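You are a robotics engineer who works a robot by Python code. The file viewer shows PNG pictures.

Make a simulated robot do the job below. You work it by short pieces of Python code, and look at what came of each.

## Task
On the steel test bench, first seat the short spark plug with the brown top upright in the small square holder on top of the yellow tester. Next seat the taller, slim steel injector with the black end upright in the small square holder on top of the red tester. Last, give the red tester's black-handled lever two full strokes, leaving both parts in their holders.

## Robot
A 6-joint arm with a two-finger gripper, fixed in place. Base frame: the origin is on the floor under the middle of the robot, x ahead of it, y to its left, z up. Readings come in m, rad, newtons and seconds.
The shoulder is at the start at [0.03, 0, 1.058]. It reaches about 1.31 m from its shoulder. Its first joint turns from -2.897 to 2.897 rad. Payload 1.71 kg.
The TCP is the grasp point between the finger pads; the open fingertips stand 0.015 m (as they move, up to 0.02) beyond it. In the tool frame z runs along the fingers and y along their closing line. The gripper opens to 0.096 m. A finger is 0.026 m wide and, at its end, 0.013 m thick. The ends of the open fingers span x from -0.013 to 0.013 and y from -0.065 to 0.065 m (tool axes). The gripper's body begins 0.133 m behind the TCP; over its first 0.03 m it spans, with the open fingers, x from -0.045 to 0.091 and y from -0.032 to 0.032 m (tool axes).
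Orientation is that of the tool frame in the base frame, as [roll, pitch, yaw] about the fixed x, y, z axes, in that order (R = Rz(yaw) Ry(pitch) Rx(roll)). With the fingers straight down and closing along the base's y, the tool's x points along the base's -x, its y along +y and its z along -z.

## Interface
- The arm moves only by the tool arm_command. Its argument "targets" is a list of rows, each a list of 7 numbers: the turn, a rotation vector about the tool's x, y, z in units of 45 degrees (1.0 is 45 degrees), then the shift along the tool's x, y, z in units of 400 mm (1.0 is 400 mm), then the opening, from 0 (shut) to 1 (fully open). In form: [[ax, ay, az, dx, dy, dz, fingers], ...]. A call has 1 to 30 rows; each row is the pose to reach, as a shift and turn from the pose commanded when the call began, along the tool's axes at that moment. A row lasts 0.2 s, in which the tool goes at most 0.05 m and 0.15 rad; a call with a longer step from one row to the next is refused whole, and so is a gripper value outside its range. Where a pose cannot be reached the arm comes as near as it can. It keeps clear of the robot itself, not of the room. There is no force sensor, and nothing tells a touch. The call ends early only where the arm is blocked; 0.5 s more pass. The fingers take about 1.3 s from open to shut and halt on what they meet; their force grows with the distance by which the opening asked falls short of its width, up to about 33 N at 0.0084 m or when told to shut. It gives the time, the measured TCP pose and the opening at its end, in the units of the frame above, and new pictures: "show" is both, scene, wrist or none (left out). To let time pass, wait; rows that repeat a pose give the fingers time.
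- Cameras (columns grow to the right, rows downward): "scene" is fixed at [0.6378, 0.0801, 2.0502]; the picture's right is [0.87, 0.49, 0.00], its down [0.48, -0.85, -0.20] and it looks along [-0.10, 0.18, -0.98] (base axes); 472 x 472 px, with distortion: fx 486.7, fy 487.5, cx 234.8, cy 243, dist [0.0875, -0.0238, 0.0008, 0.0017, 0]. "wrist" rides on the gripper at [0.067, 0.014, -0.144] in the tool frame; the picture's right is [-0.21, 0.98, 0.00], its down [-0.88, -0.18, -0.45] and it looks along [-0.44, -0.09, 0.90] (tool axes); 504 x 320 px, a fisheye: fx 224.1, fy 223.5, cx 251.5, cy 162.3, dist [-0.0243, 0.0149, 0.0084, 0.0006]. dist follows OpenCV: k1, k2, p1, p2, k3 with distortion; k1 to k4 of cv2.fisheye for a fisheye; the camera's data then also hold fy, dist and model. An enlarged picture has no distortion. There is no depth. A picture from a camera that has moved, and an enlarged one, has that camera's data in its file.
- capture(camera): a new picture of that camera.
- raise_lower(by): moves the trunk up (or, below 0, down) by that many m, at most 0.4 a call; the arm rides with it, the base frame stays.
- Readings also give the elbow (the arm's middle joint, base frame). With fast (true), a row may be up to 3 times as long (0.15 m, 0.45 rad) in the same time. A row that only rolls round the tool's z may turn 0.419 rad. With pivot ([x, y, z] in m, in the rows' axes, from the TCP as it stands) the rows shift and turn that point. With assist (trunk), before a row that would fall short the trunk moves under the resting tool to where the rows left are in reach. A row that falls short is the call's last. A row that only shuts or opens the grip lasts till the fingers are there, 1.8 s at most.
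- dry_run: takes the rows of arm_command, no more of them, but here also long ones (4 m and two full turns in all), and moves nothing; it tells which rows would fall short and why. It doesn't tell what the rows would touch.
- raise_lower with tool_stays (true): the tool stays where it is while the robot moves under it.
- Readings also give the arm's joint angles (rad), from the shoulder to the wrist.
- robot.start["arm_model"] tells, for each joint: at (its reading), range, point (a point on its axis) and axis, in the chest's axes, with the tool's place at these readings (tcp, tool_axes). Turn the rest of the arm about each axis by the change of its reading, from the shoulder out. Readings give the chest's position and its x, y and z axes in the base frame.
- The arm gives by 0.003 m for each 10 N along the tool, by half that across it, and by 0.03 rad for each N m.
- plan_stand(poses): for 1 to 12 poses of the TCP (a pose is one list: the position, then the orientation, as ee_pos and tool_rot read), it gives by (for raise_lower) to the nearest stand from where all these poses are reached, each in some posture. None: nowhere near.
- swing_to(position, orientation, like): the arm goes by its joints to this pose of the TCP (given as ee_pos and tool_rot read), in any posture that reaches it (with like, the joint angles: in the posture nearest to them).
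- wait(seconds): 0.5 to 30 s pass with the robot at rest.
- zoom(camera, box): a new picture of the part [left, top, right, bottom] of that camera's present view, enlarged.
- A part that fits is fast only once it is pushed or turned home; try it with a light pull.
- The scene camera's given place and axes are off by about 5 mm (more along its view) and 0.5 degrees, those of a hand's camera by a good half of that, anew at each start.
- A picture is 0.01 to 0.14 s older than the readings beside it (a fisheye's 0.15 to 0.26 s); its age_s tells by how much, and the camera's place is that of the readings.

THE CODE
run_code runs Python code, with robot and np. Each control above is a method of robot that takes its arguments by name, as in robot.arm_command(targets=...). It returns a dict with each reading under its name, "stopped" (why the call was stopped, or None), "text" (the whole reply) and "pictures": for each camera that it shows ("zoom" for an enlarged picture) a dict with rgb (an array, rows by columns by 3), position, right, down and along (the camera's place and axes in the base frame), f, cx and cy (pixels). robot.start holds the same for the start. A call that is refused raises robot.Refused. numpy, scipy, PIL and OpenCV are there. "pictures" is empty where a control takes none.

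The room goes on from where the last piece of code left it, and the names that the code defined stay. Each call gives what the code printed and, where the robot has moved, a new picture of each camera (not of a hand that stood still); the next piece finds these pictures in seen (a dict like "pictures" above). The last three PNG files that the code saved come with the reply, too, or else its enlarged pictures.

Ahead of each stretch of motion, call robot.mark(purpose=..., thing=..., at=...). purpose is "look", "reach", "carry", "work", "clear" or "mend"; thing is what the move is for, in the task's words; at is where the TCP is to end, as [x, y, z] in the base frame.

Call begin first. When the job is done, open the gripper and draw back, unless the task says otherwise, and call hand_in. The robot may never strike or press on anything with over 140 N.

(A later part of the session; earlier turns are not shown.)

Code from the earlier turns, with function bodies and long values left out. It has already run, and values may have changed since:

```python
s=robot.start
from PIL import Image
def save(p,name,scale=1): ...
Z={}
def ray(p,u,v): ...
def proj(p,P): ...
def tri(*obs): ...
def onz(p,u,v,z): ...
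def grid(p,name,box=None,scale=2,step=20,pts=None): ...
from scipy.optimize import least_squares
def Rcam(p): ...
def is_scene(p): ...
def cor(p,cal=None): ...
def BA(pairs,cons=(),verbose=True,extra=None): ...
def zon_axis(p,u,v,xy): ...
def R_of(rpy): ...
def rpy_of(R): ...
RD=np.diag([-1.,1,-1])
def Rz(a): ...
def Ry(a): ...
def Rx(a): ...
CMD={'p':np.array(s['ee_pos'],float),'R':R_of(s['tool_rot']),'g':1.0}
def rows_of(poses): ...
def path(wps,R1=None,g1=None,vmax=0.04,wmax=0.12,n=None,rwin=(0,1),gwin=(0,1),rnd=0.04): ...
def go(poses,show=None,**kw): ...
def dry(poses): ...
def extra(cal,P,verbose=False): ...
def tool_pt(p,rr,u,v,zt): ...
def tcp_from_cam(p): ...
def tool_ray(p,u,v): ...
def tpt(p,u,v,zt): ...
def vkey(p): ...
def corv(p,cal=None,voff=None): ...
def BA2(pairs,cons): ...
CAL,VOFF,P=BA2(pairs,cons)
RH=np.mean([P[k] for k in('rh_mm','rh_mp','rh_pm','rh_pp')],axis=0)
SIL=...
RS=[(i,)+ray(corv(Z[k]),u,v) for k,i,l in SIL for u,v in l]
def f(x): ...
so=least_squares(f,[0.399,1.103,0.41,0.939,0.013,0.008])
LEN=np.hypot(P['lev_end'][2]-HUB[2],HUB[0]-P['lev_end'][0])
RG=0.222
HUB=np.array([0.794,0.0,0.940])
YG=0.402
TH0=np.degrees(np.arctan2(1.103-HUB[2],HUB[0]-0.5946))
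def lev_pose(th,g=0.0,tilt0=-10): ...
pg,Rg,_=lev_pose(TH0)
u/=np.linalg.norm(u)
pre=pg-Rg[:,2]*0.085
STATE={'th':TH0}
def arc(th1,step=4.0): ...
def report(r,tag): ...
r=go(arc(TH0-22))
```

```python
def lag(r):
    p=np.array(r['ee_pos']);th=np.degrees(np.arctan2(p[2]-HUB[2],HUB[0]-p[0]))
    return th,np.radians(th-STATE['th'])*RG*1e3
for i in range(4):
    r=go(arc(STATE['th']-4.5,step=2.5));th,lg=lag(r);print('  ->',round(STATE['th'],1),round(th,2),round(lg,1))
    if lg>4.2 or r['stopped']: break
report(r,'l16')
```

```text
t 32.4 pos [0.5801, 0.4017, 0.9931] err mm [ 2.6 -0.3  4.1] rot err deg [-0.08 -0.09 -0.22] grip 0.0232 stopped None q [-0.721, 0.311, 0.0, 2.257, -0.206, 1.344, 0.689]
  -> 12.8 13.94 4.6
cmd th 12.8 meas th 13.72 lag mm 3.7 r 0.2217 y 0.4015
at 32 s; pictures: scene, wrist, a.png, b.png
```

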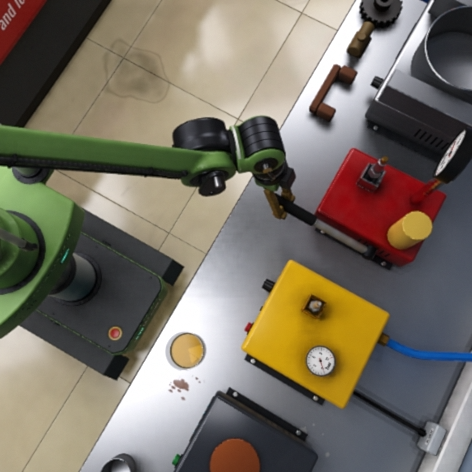

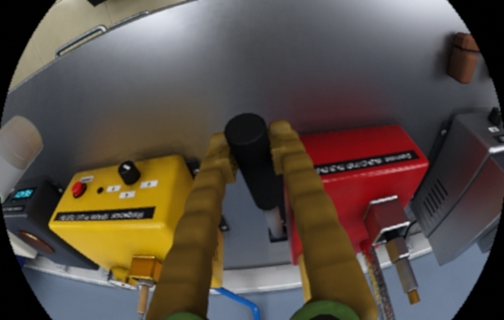

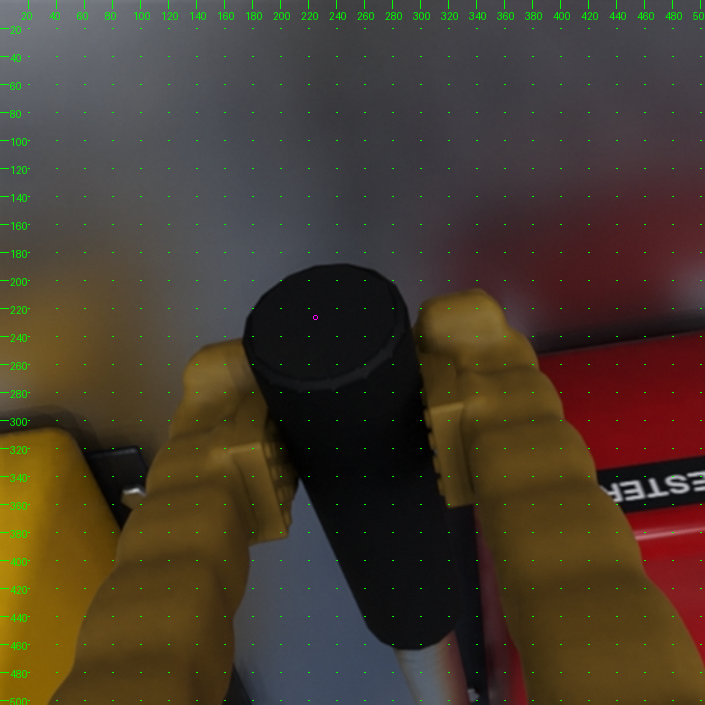

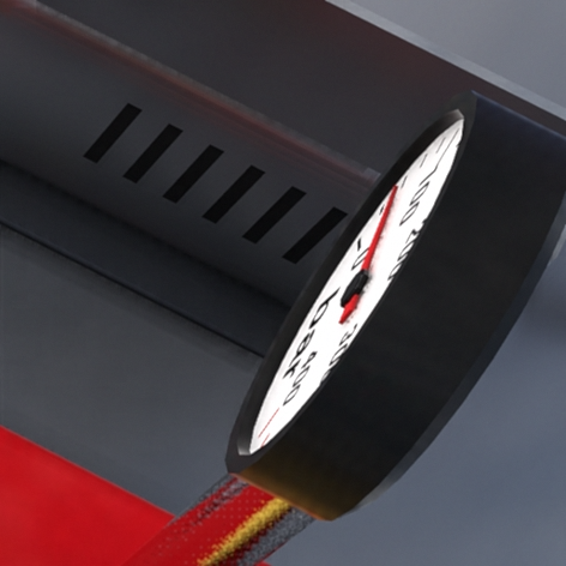

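```python
r=go(arc(STATE['th']-3,step=2.0));report(r,'l17')
```

```text
t 33.1 pos [0.5752, 0.4015, 0.9812] err mm [-0.  -0.5  3.5] rot err deg [-0.06 -0.02 -0.22] grip 0.0232 stopped None q [-0.737, 0.314, 0.0, 2.299, -0.248, 1.311, 0.716]
cmd th 9.8 meas th 10.62 lag mm 3.3 r 0.2222 y 0.4012
at 33 s; pictures: scene, wrist, a.png, b.png
```

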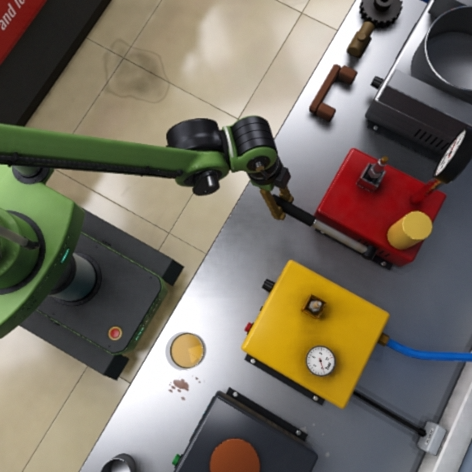

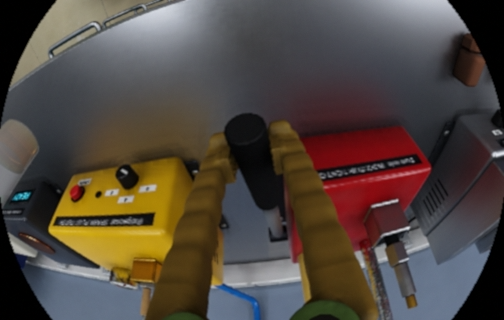

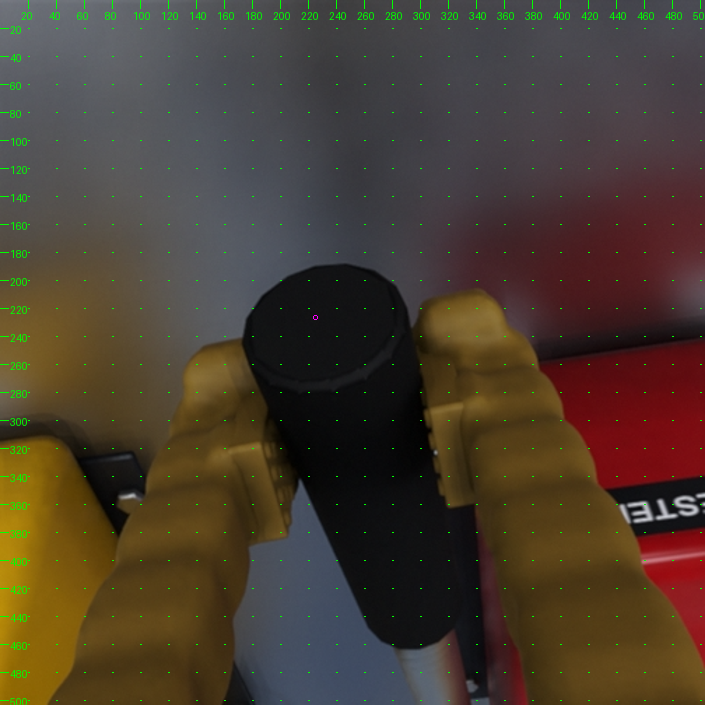

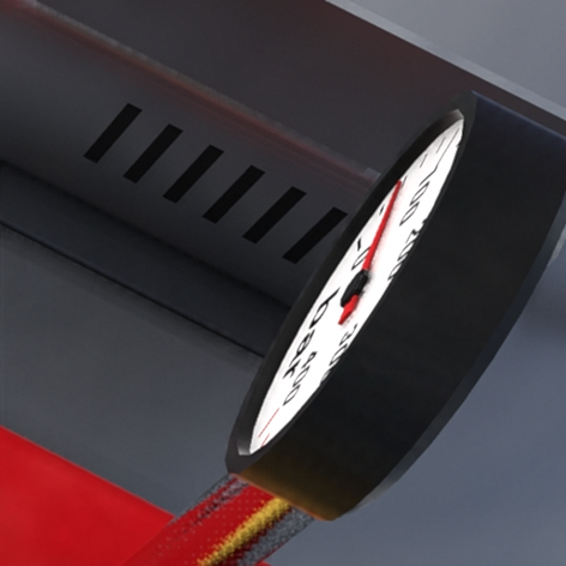

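```python
for i in range(4):
    r=go(arc(STATE['th']-4.0,step=2.5));th,lg=lag(r);print('  ->',round(STATE['th'],1),round(th,2),round(lg,1))
    if lg>6 or r['stopped']: break
report(r,'l18')
```

```text
t 33.9 pos [0.5751, 0.4018, 0.9651] err mm [ 2.  -0.2  2.8] rot err deg [ 0.03 -0.15 -0.06] grip 0.0232 stopped None q [-0.757, 0.325, 0.0, 2.36, -0.305, 1.265, 0.75]
  -> 5.8 6.54 3.0
t 34.7 pos [0.572, 0.4017, 0.9502] err mm [-0.1 -0.3  3.4] rot err deg [ 0.04 -0.39 -0.18] grip 0.0232 stopped None q [-0.778, 0.347, 0.0, 2.426, -0.368, 1.222, 0.789]
  -> 1.8 2.63 3.4
t 35.5 pos [0.5734, 0.4009, 0.9352] err mm [ 1.2 -1.1  3.9] rot err deg [ 0.15 -0.35 -0.03] grip 0.0232 stopped None q [-0.798, 0.375, 0.0, 2.492, -0.431, 1.185, 0.829]
  -> -2.2 -1.25 3.8
t 36.4 pos [0.5733, 0.4017, 0.9274] err mm [-0.  -0.3 11.5] rot err deg [ 0.07  0.03 -0.07] grip 0.0232 stopped None q [-0.813, 0.394, 0.0, 2.541, -0.49, 1.152, 0.864]
  -> -6.2 -3.27 11.5
cmd th -6.2 meas th -3.24 lag mm 11.6 r 0.2224 y 0.401
at 36 s; pictures: scene, wrist, a.png, b.png
```

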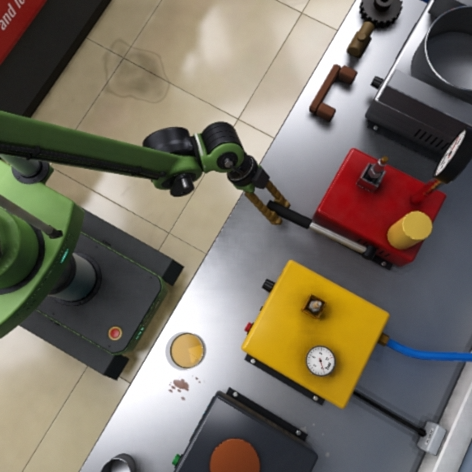

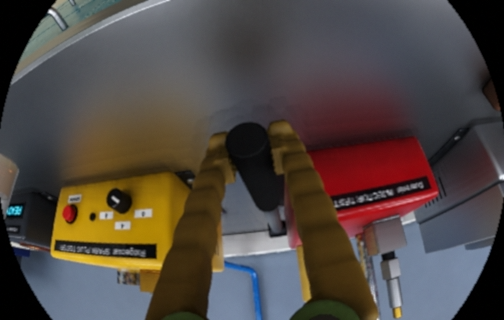

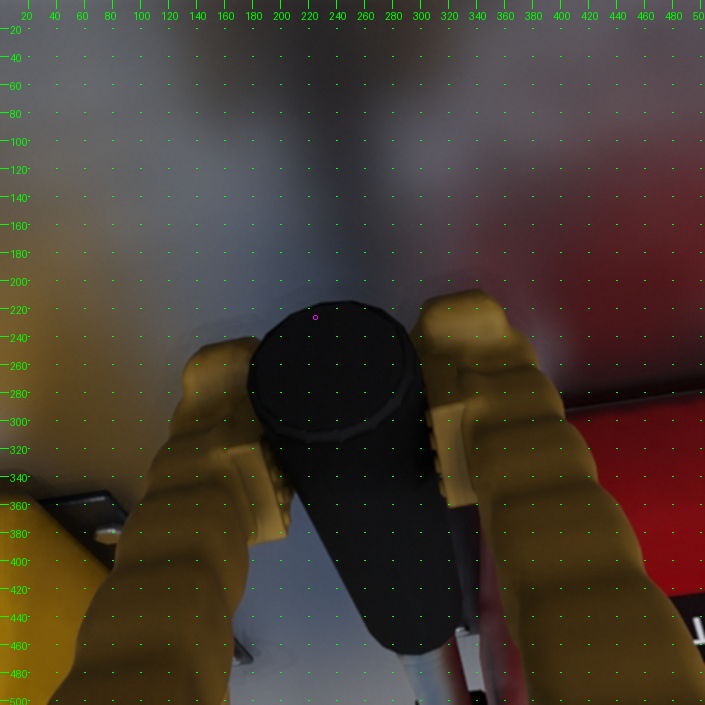

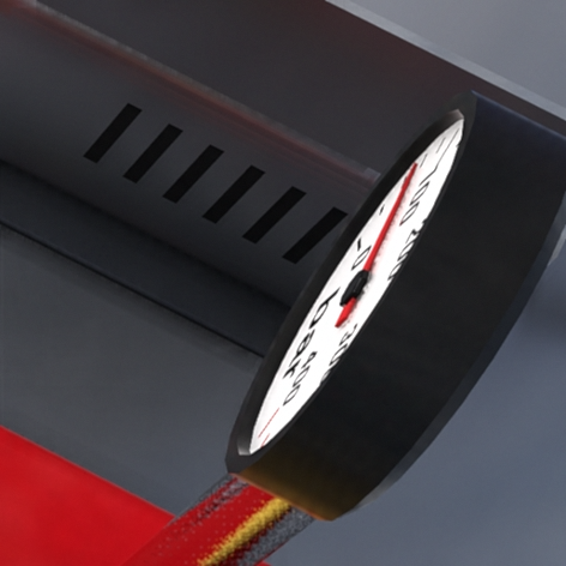

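```python
def lever_angle(p,u,v,L=0.2576):
    o,d=ray(cor(p),u,v)
    a=np.array([o[0]-HUB[0],o[2]-HUB[2]]);b=np.array([d[0],d[2]])
    ts=np.roots([b@b,2*a@b,a@a-L*L]);t=min(x.real for x in ts if x.real>0);X=o+t*d
    tc,R=tcp_from_cam(p)
    return round(np.degrees(np.arctan2(X[2]-HUB[2],HUB[0]-X[0])),2),round(np.degrees(np.arctan2(tc[2]-HUB[2],HUB[0]-tc[0])),2),np.round(X,4)
for k,uv in(('lev_w13',(224.5,226)),('lev_w14',(229.5,227)),('l17',(230,230)),('l18',(236,262))): print(k,lever_angle(Z[k],*uv))
Z['lev_s18']=robot.zoom(camera='scene',box=[260,175,400,290])['pictures']['zoom']
pts=[proj(cor(Z['lev_s18']),[HUB[0]-0.2576*np.cos(np.radians(a)),0.400,HUB[2]+0.2576*np.sin(np.radians(a))]) for a in(5,0,-5)]
grid(Z['lev_s18'],'a.png',None,2,0,pts)
```

```text
lev_w13 (np.float64(39.63), np.float64(39.23), array([0.5956, 0.3998, 1.1043]))
lev_w14 (np.float64(39.42), np.float64(39.21), array([0.595 , 0.3996, 1.1036]))
l17 (np.float64(11.4), np.float64(10.58), array([0.5415, 0.4004, 0.9909]))
l18 (np.float64(-1.22), np.float64(-3.21), array([0.5365, 0.4   , 0.9345]))
at 36 s; pictures: a.png
```

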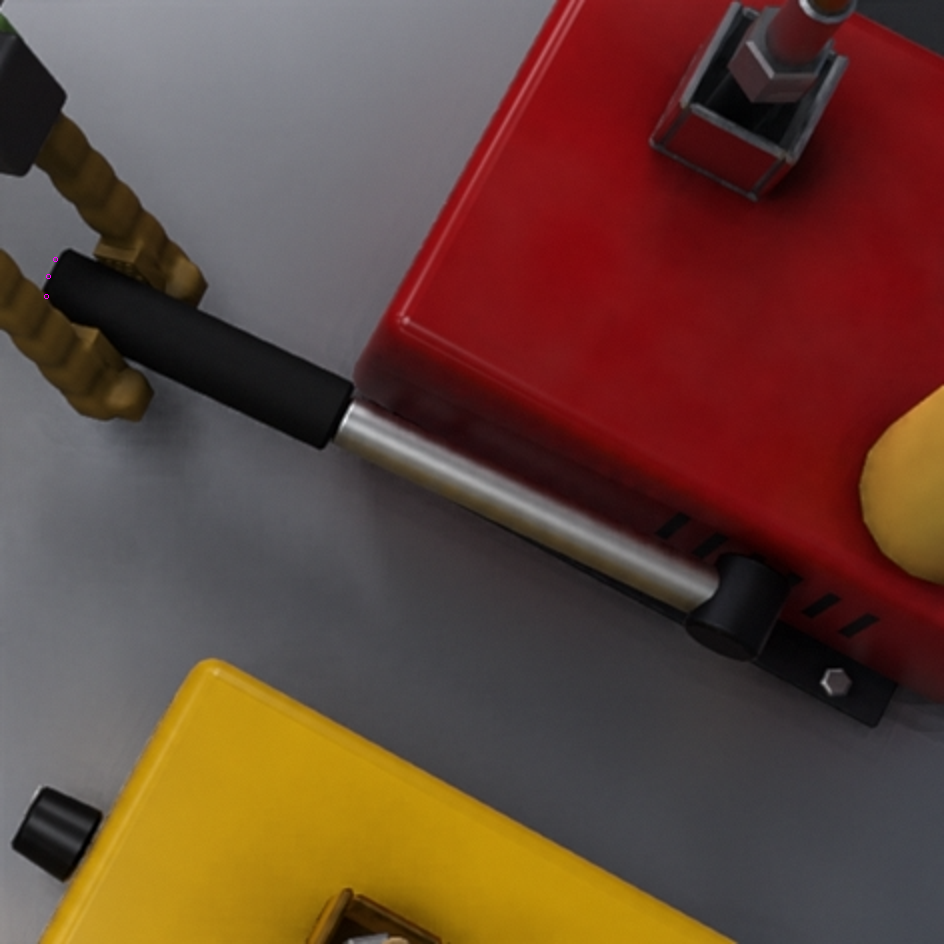

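```python
robot.mark(purpose='work',thing="red tester's black-handled lever",at=list(map(float,lev_pose(37.9)[0])))
r=go(arc(37.9,step=5.5));report(r,'l19')
```

```text
t 38.8 pos [0.6152, 0.4008, 1.0758] err mm [-3.6 -1.2 -0.6] rot err deg [-0.09 -0.55  0.15] grip 0.0232 stopped None q [-0.588, 0.41, 0.0, 1.97, 0.07, 1.679, 0.531]
cmd th 37.9 meas th 37.32 lag mm -2.3 r 0.2248 y 0.4011
at 39 s; pictures: scene, wrist, a.png, b.png
```

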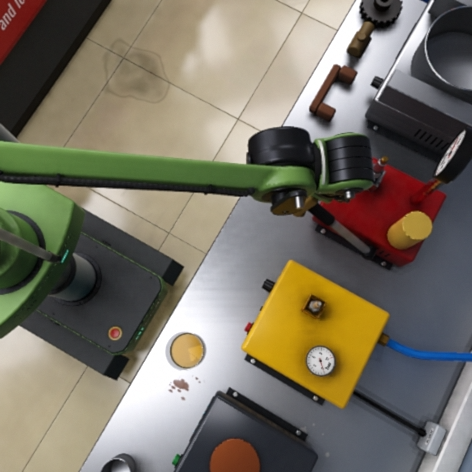

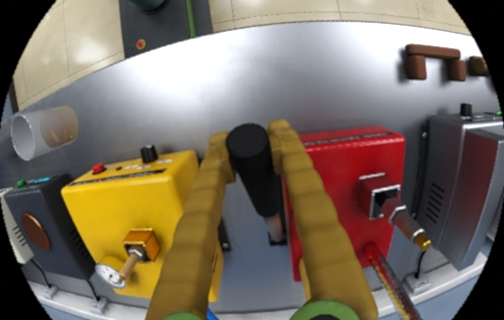

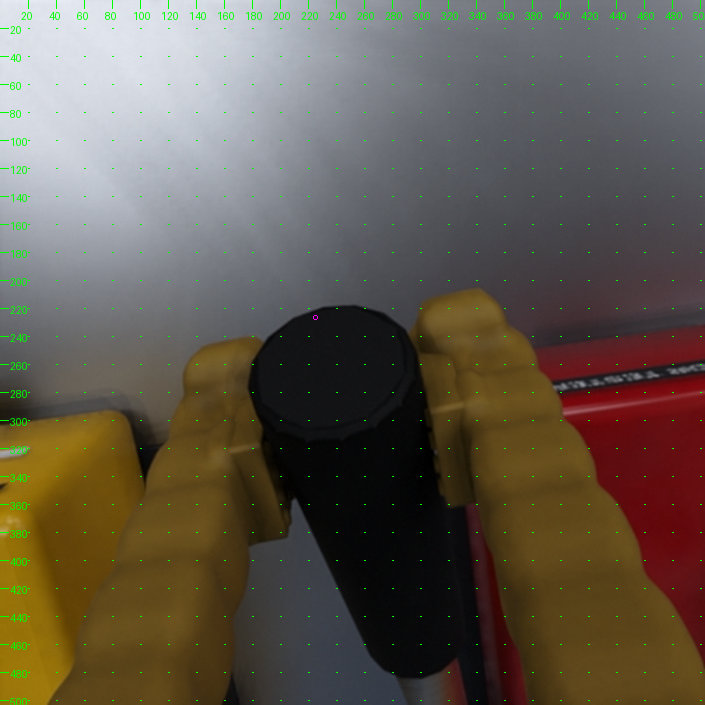

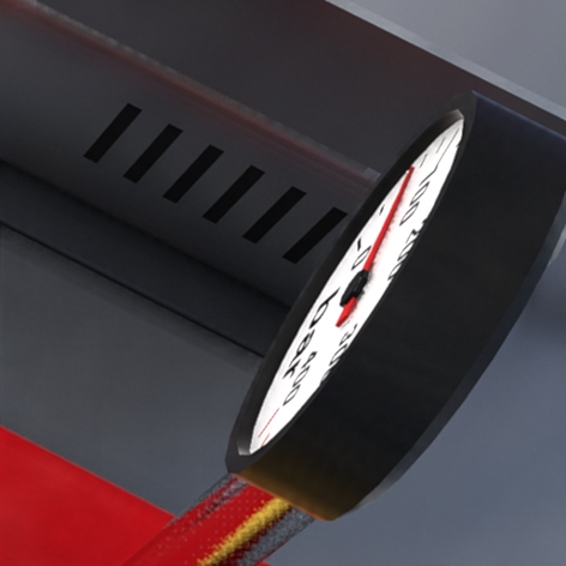

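```python
print(lever_angle(Z['l19'],237,262))
Z['lev_s19']=robot.zoom(camera='scene',box=[285,175,400,290])['pictures']['zoom']
a=np.asarray(Z['lev_s']['rgb']).astype(float);b=np.asarray(Z['lev_s19']['rgb']).astype(float)
Image.fromarray(np.hstack([a,b,(a+b)/2]).astype('uint8')).save('a.png')
```

```text
(np.float64(39.66), np.float64(37.42), array([0.5957, 0.4012, 1.1044]))
at 39 s; pictures: a.png
```

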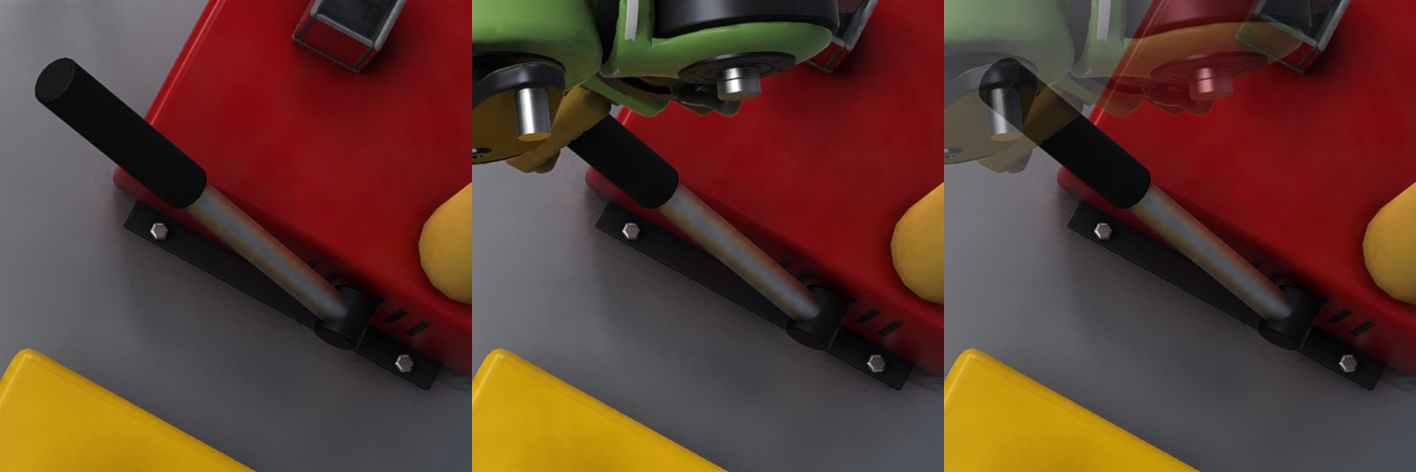

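```python
robot.mark(purpose='work',thing="red tester's black-handled lever",at=list(map(float,lev_pose(-3.3)[0])))
r=go(arc(-4.7,step=4.5));report(r,'l20')
print(lever_angle(Z['l20'],237,263))
Z['lev_s20']=robot.zoom(camera='scene',box=[260,175,400,290])['pictures']['zoom']
a=np.asarray(Z['lev_s18']['rgb']).astype(float);b=np.asarray(Z['lev_s20']['rgb']).astype(float)
Image.fromarray(np.hstack([b,np.clip(128+2*(a-b),0,255)]).astype('uint8')).save('c.png')
```

```text
t 41.4 pos [0.5716, 0.4004, 0.9264] err mm [-1.1 -1.6  4.6] rot err deg [ 0.09  0.16 -0.26] grip 0.0232 stopped None q [-0.808, 0.393, 0.0, 2.529, -0.464, 1.168, 0.85]
cmd th -4.7 meas th -3.47 lag mm 4.8 r 0.2236 y 0.4004
(np.float64(-1.18), np.float64(-3.45), array([0.5365, 0.4004, 0.9347]))
at 41 s; pictures: scene, wrist, a.png, b.png, c.png
```

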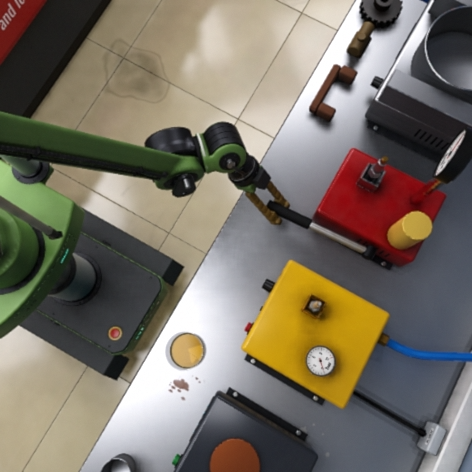

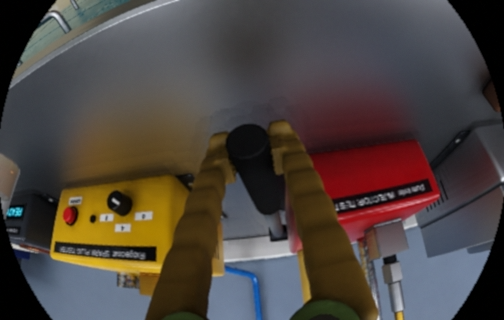

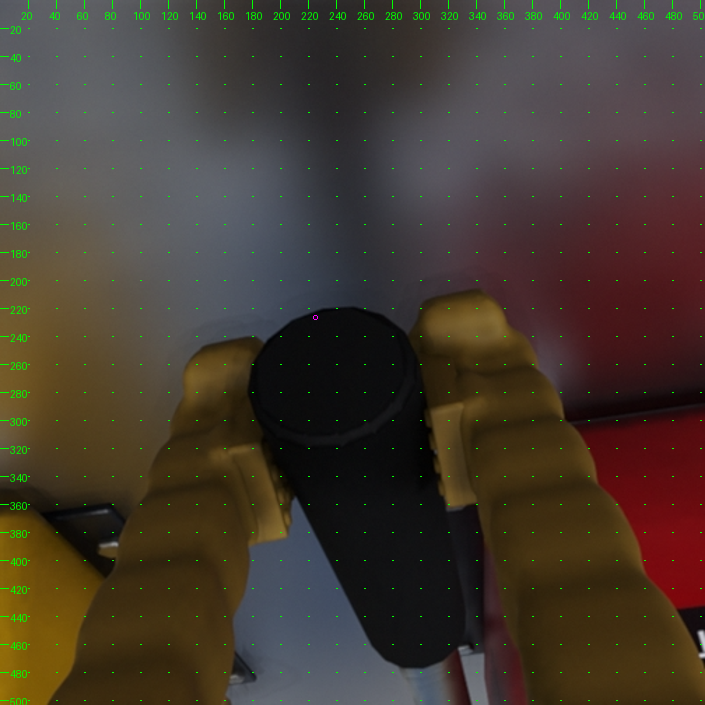

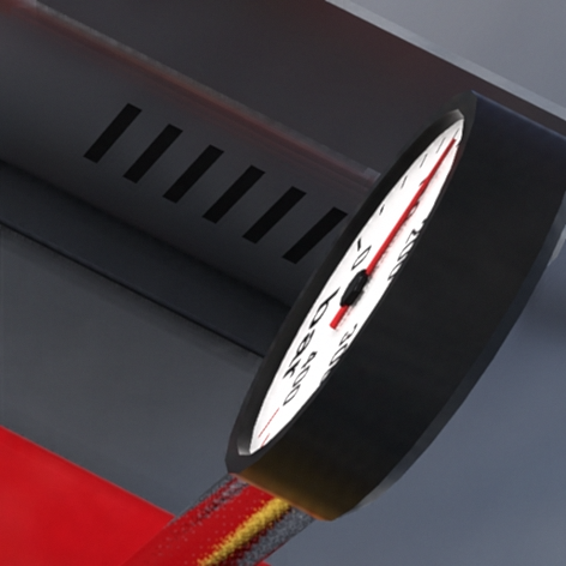

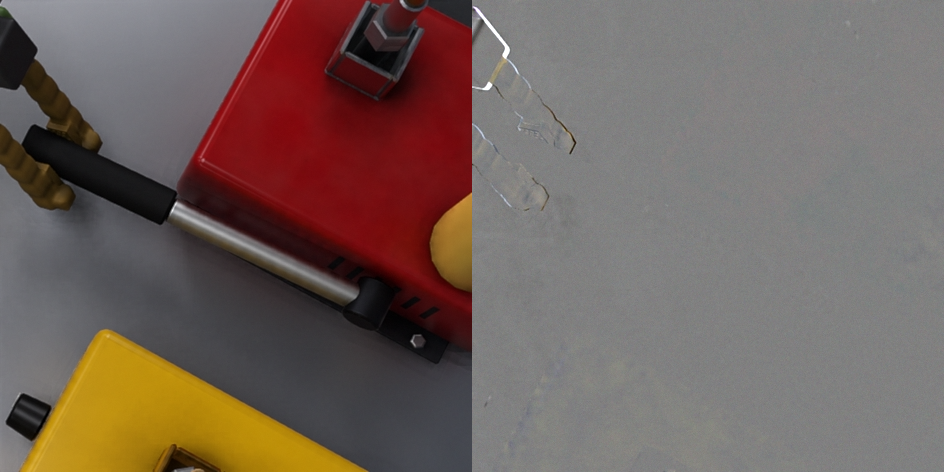

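```python
robot.mark(purpose='work',thing="red tester's black-handled lever",at=list(map(float,lev_pose(37.5)[0])))
r=go(arc(37.5,step=5.5))
pe,Re,_=lev_pose(37.5)
END=np.array([0.52,0.40,1.27])
robot.mark(purpose='clear',thing="red tester's black-handled lever",at=list(map(float,END)))
ps=[(pe,Re,0.55)]
CMD_g=CMD['g'];CMD['g']=0.55
ps+=path([pe-Re[:,2]*0.13,END],R1=RD,g1=1.0,rwin=(0.35,1),gwin=(0.25,0.9),rnd=0.06)
CMD['g']=CMD_g
r=go(ps)
Z['f_y']=robot.zoom(camera='scene',box=[275,267,355,347])['pictures']['zoom']
Z['f_r']=robot.zoom(camera='scene',box=[280,110,472,302])['pictures']['zoom']
wp=robot.capture(camera='wrist')['pictures']['wrist']
outs=[]
for q in([0.733,0.23,1.05],[0.713,0.55,1.05]):
    c=proj(cor(wp),q);outs.append(robot.zoom(camera='wrist',box=[int(c[0]-32),int(c[1]-32),int(c[0]+32),int(c[1]+32)])['pictures']['zoom'])
Image.fromarray(np.hstack([np.asarray(Z['f_y']['rgb']),np.asarray(Z['f_r']['rgb'])]).astype('uint8')).save('a.png')
Image.fromarray(np.hstack([np.asarray(o['rgb']) for o in outs]).astype('uint8')).save('b.png')
a=np.asarray(s['pictures']['scene']['rgb']).astype(float);b=np.asarray(robot.capture(camera='scene')['pictures']['scene']['rgb']).astype(float)
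Image.fromarray(np.clip(128+(b-a),0,255).astype('uint8')).resize((800,800)).save('c.png')
```

```text
t 43.6 pos [0.6163, 0.401, 1.0768] err mm [-1.6 -1.   1.7] rot err deg [-0.03 -0.26  0.14] grip 0.0232 stopped None q [-0.588, 0.41, 0.0, 1.972, 0.068, 1.676, 0.532]
t 46.7 pos [0.5198, 0.3986, 1.2715] err mm [-0.2 -1.4  1.5] rot err deg [ 0.15 -0.11 -0.03] grip 0.0958 stopped None q [-0.707, 0.105, 0.0, 1.62, -0.01, 1.557, 0.709]
at 47 s; pictures: scene, wrist, a.png, b.png, c.png
```

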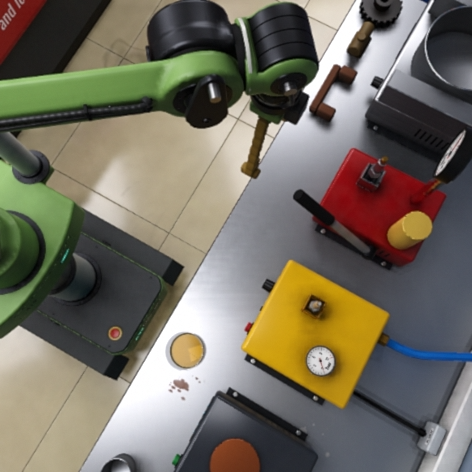

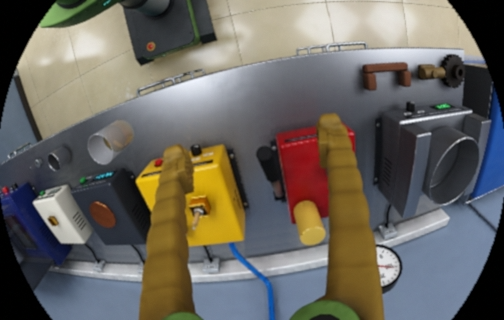

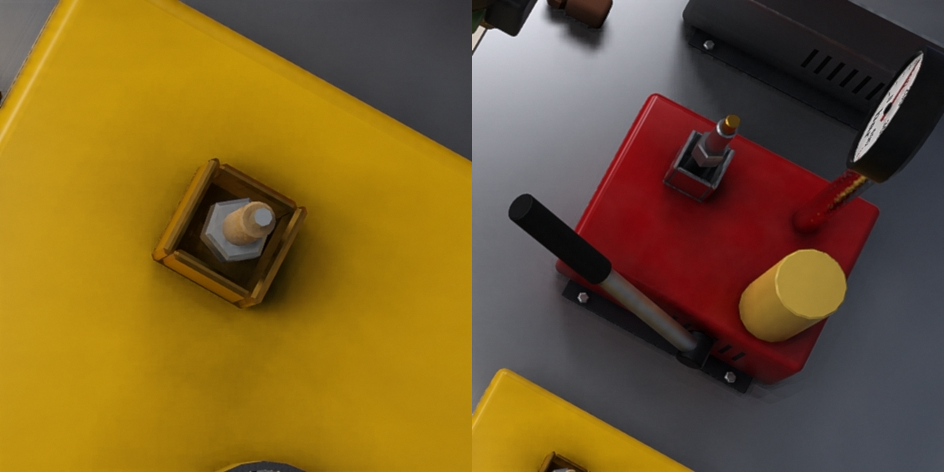

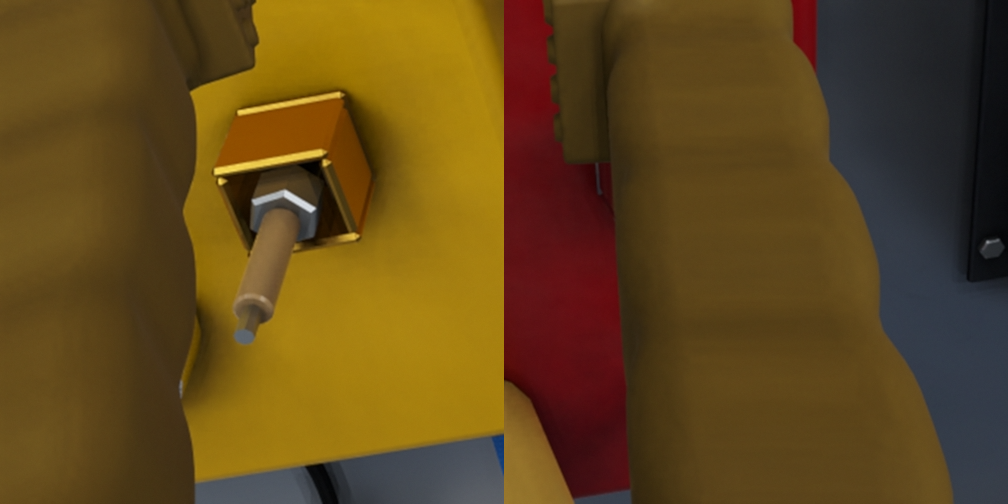

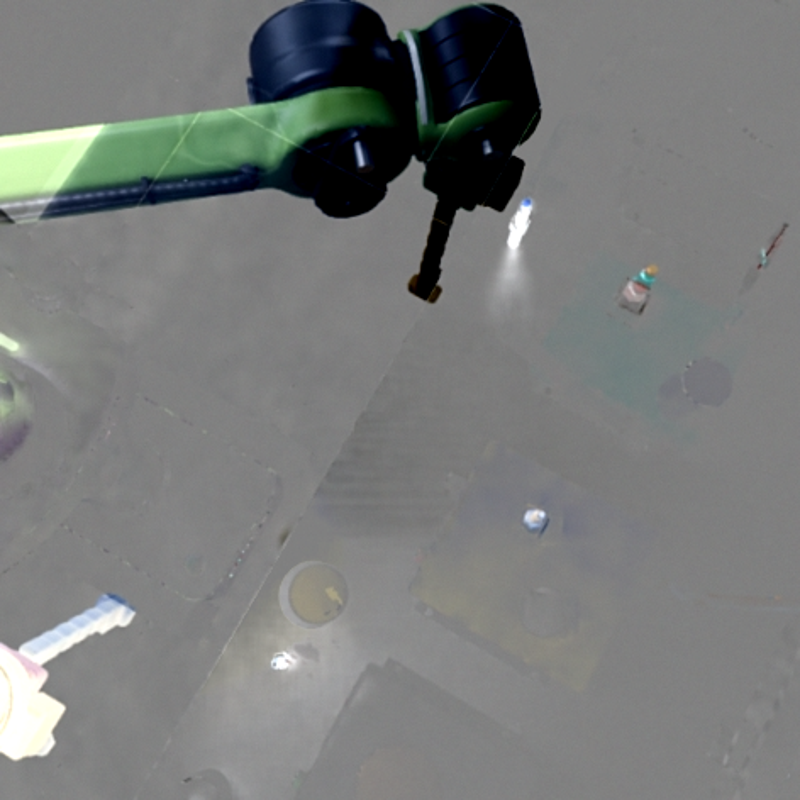

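```python
zz=robot.zoom(camera='scene',box=[342,135,412,205])['pictures']['zoom']
grid(zz,'a.png',None,1.6,0,[proj(cor(zz),[RH[0],RH[1],z]) for z in(1.1067,1.091,1.052)])
```

```text
at 47 s; pictures: a.png
```

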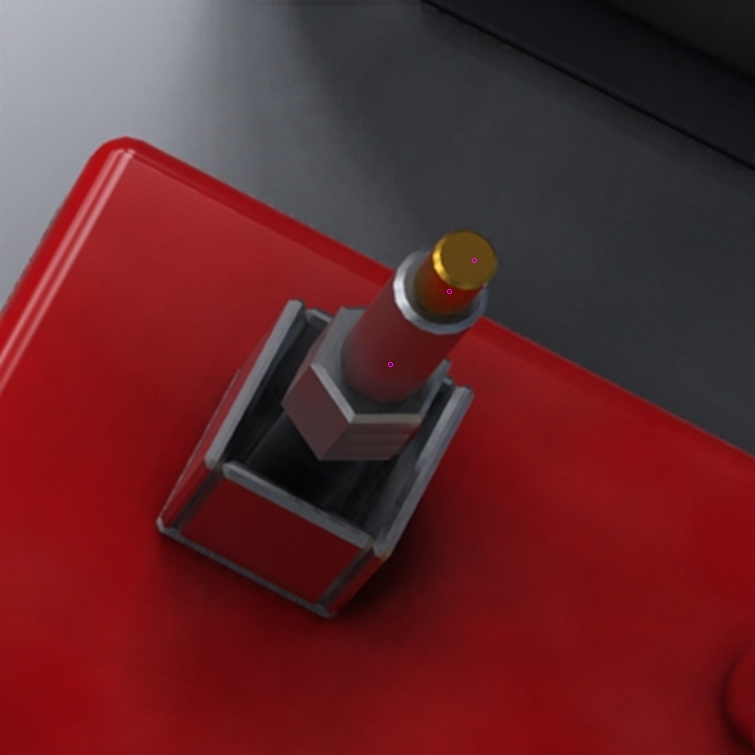

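Request:
hand_in()

```text
Handed in.
```

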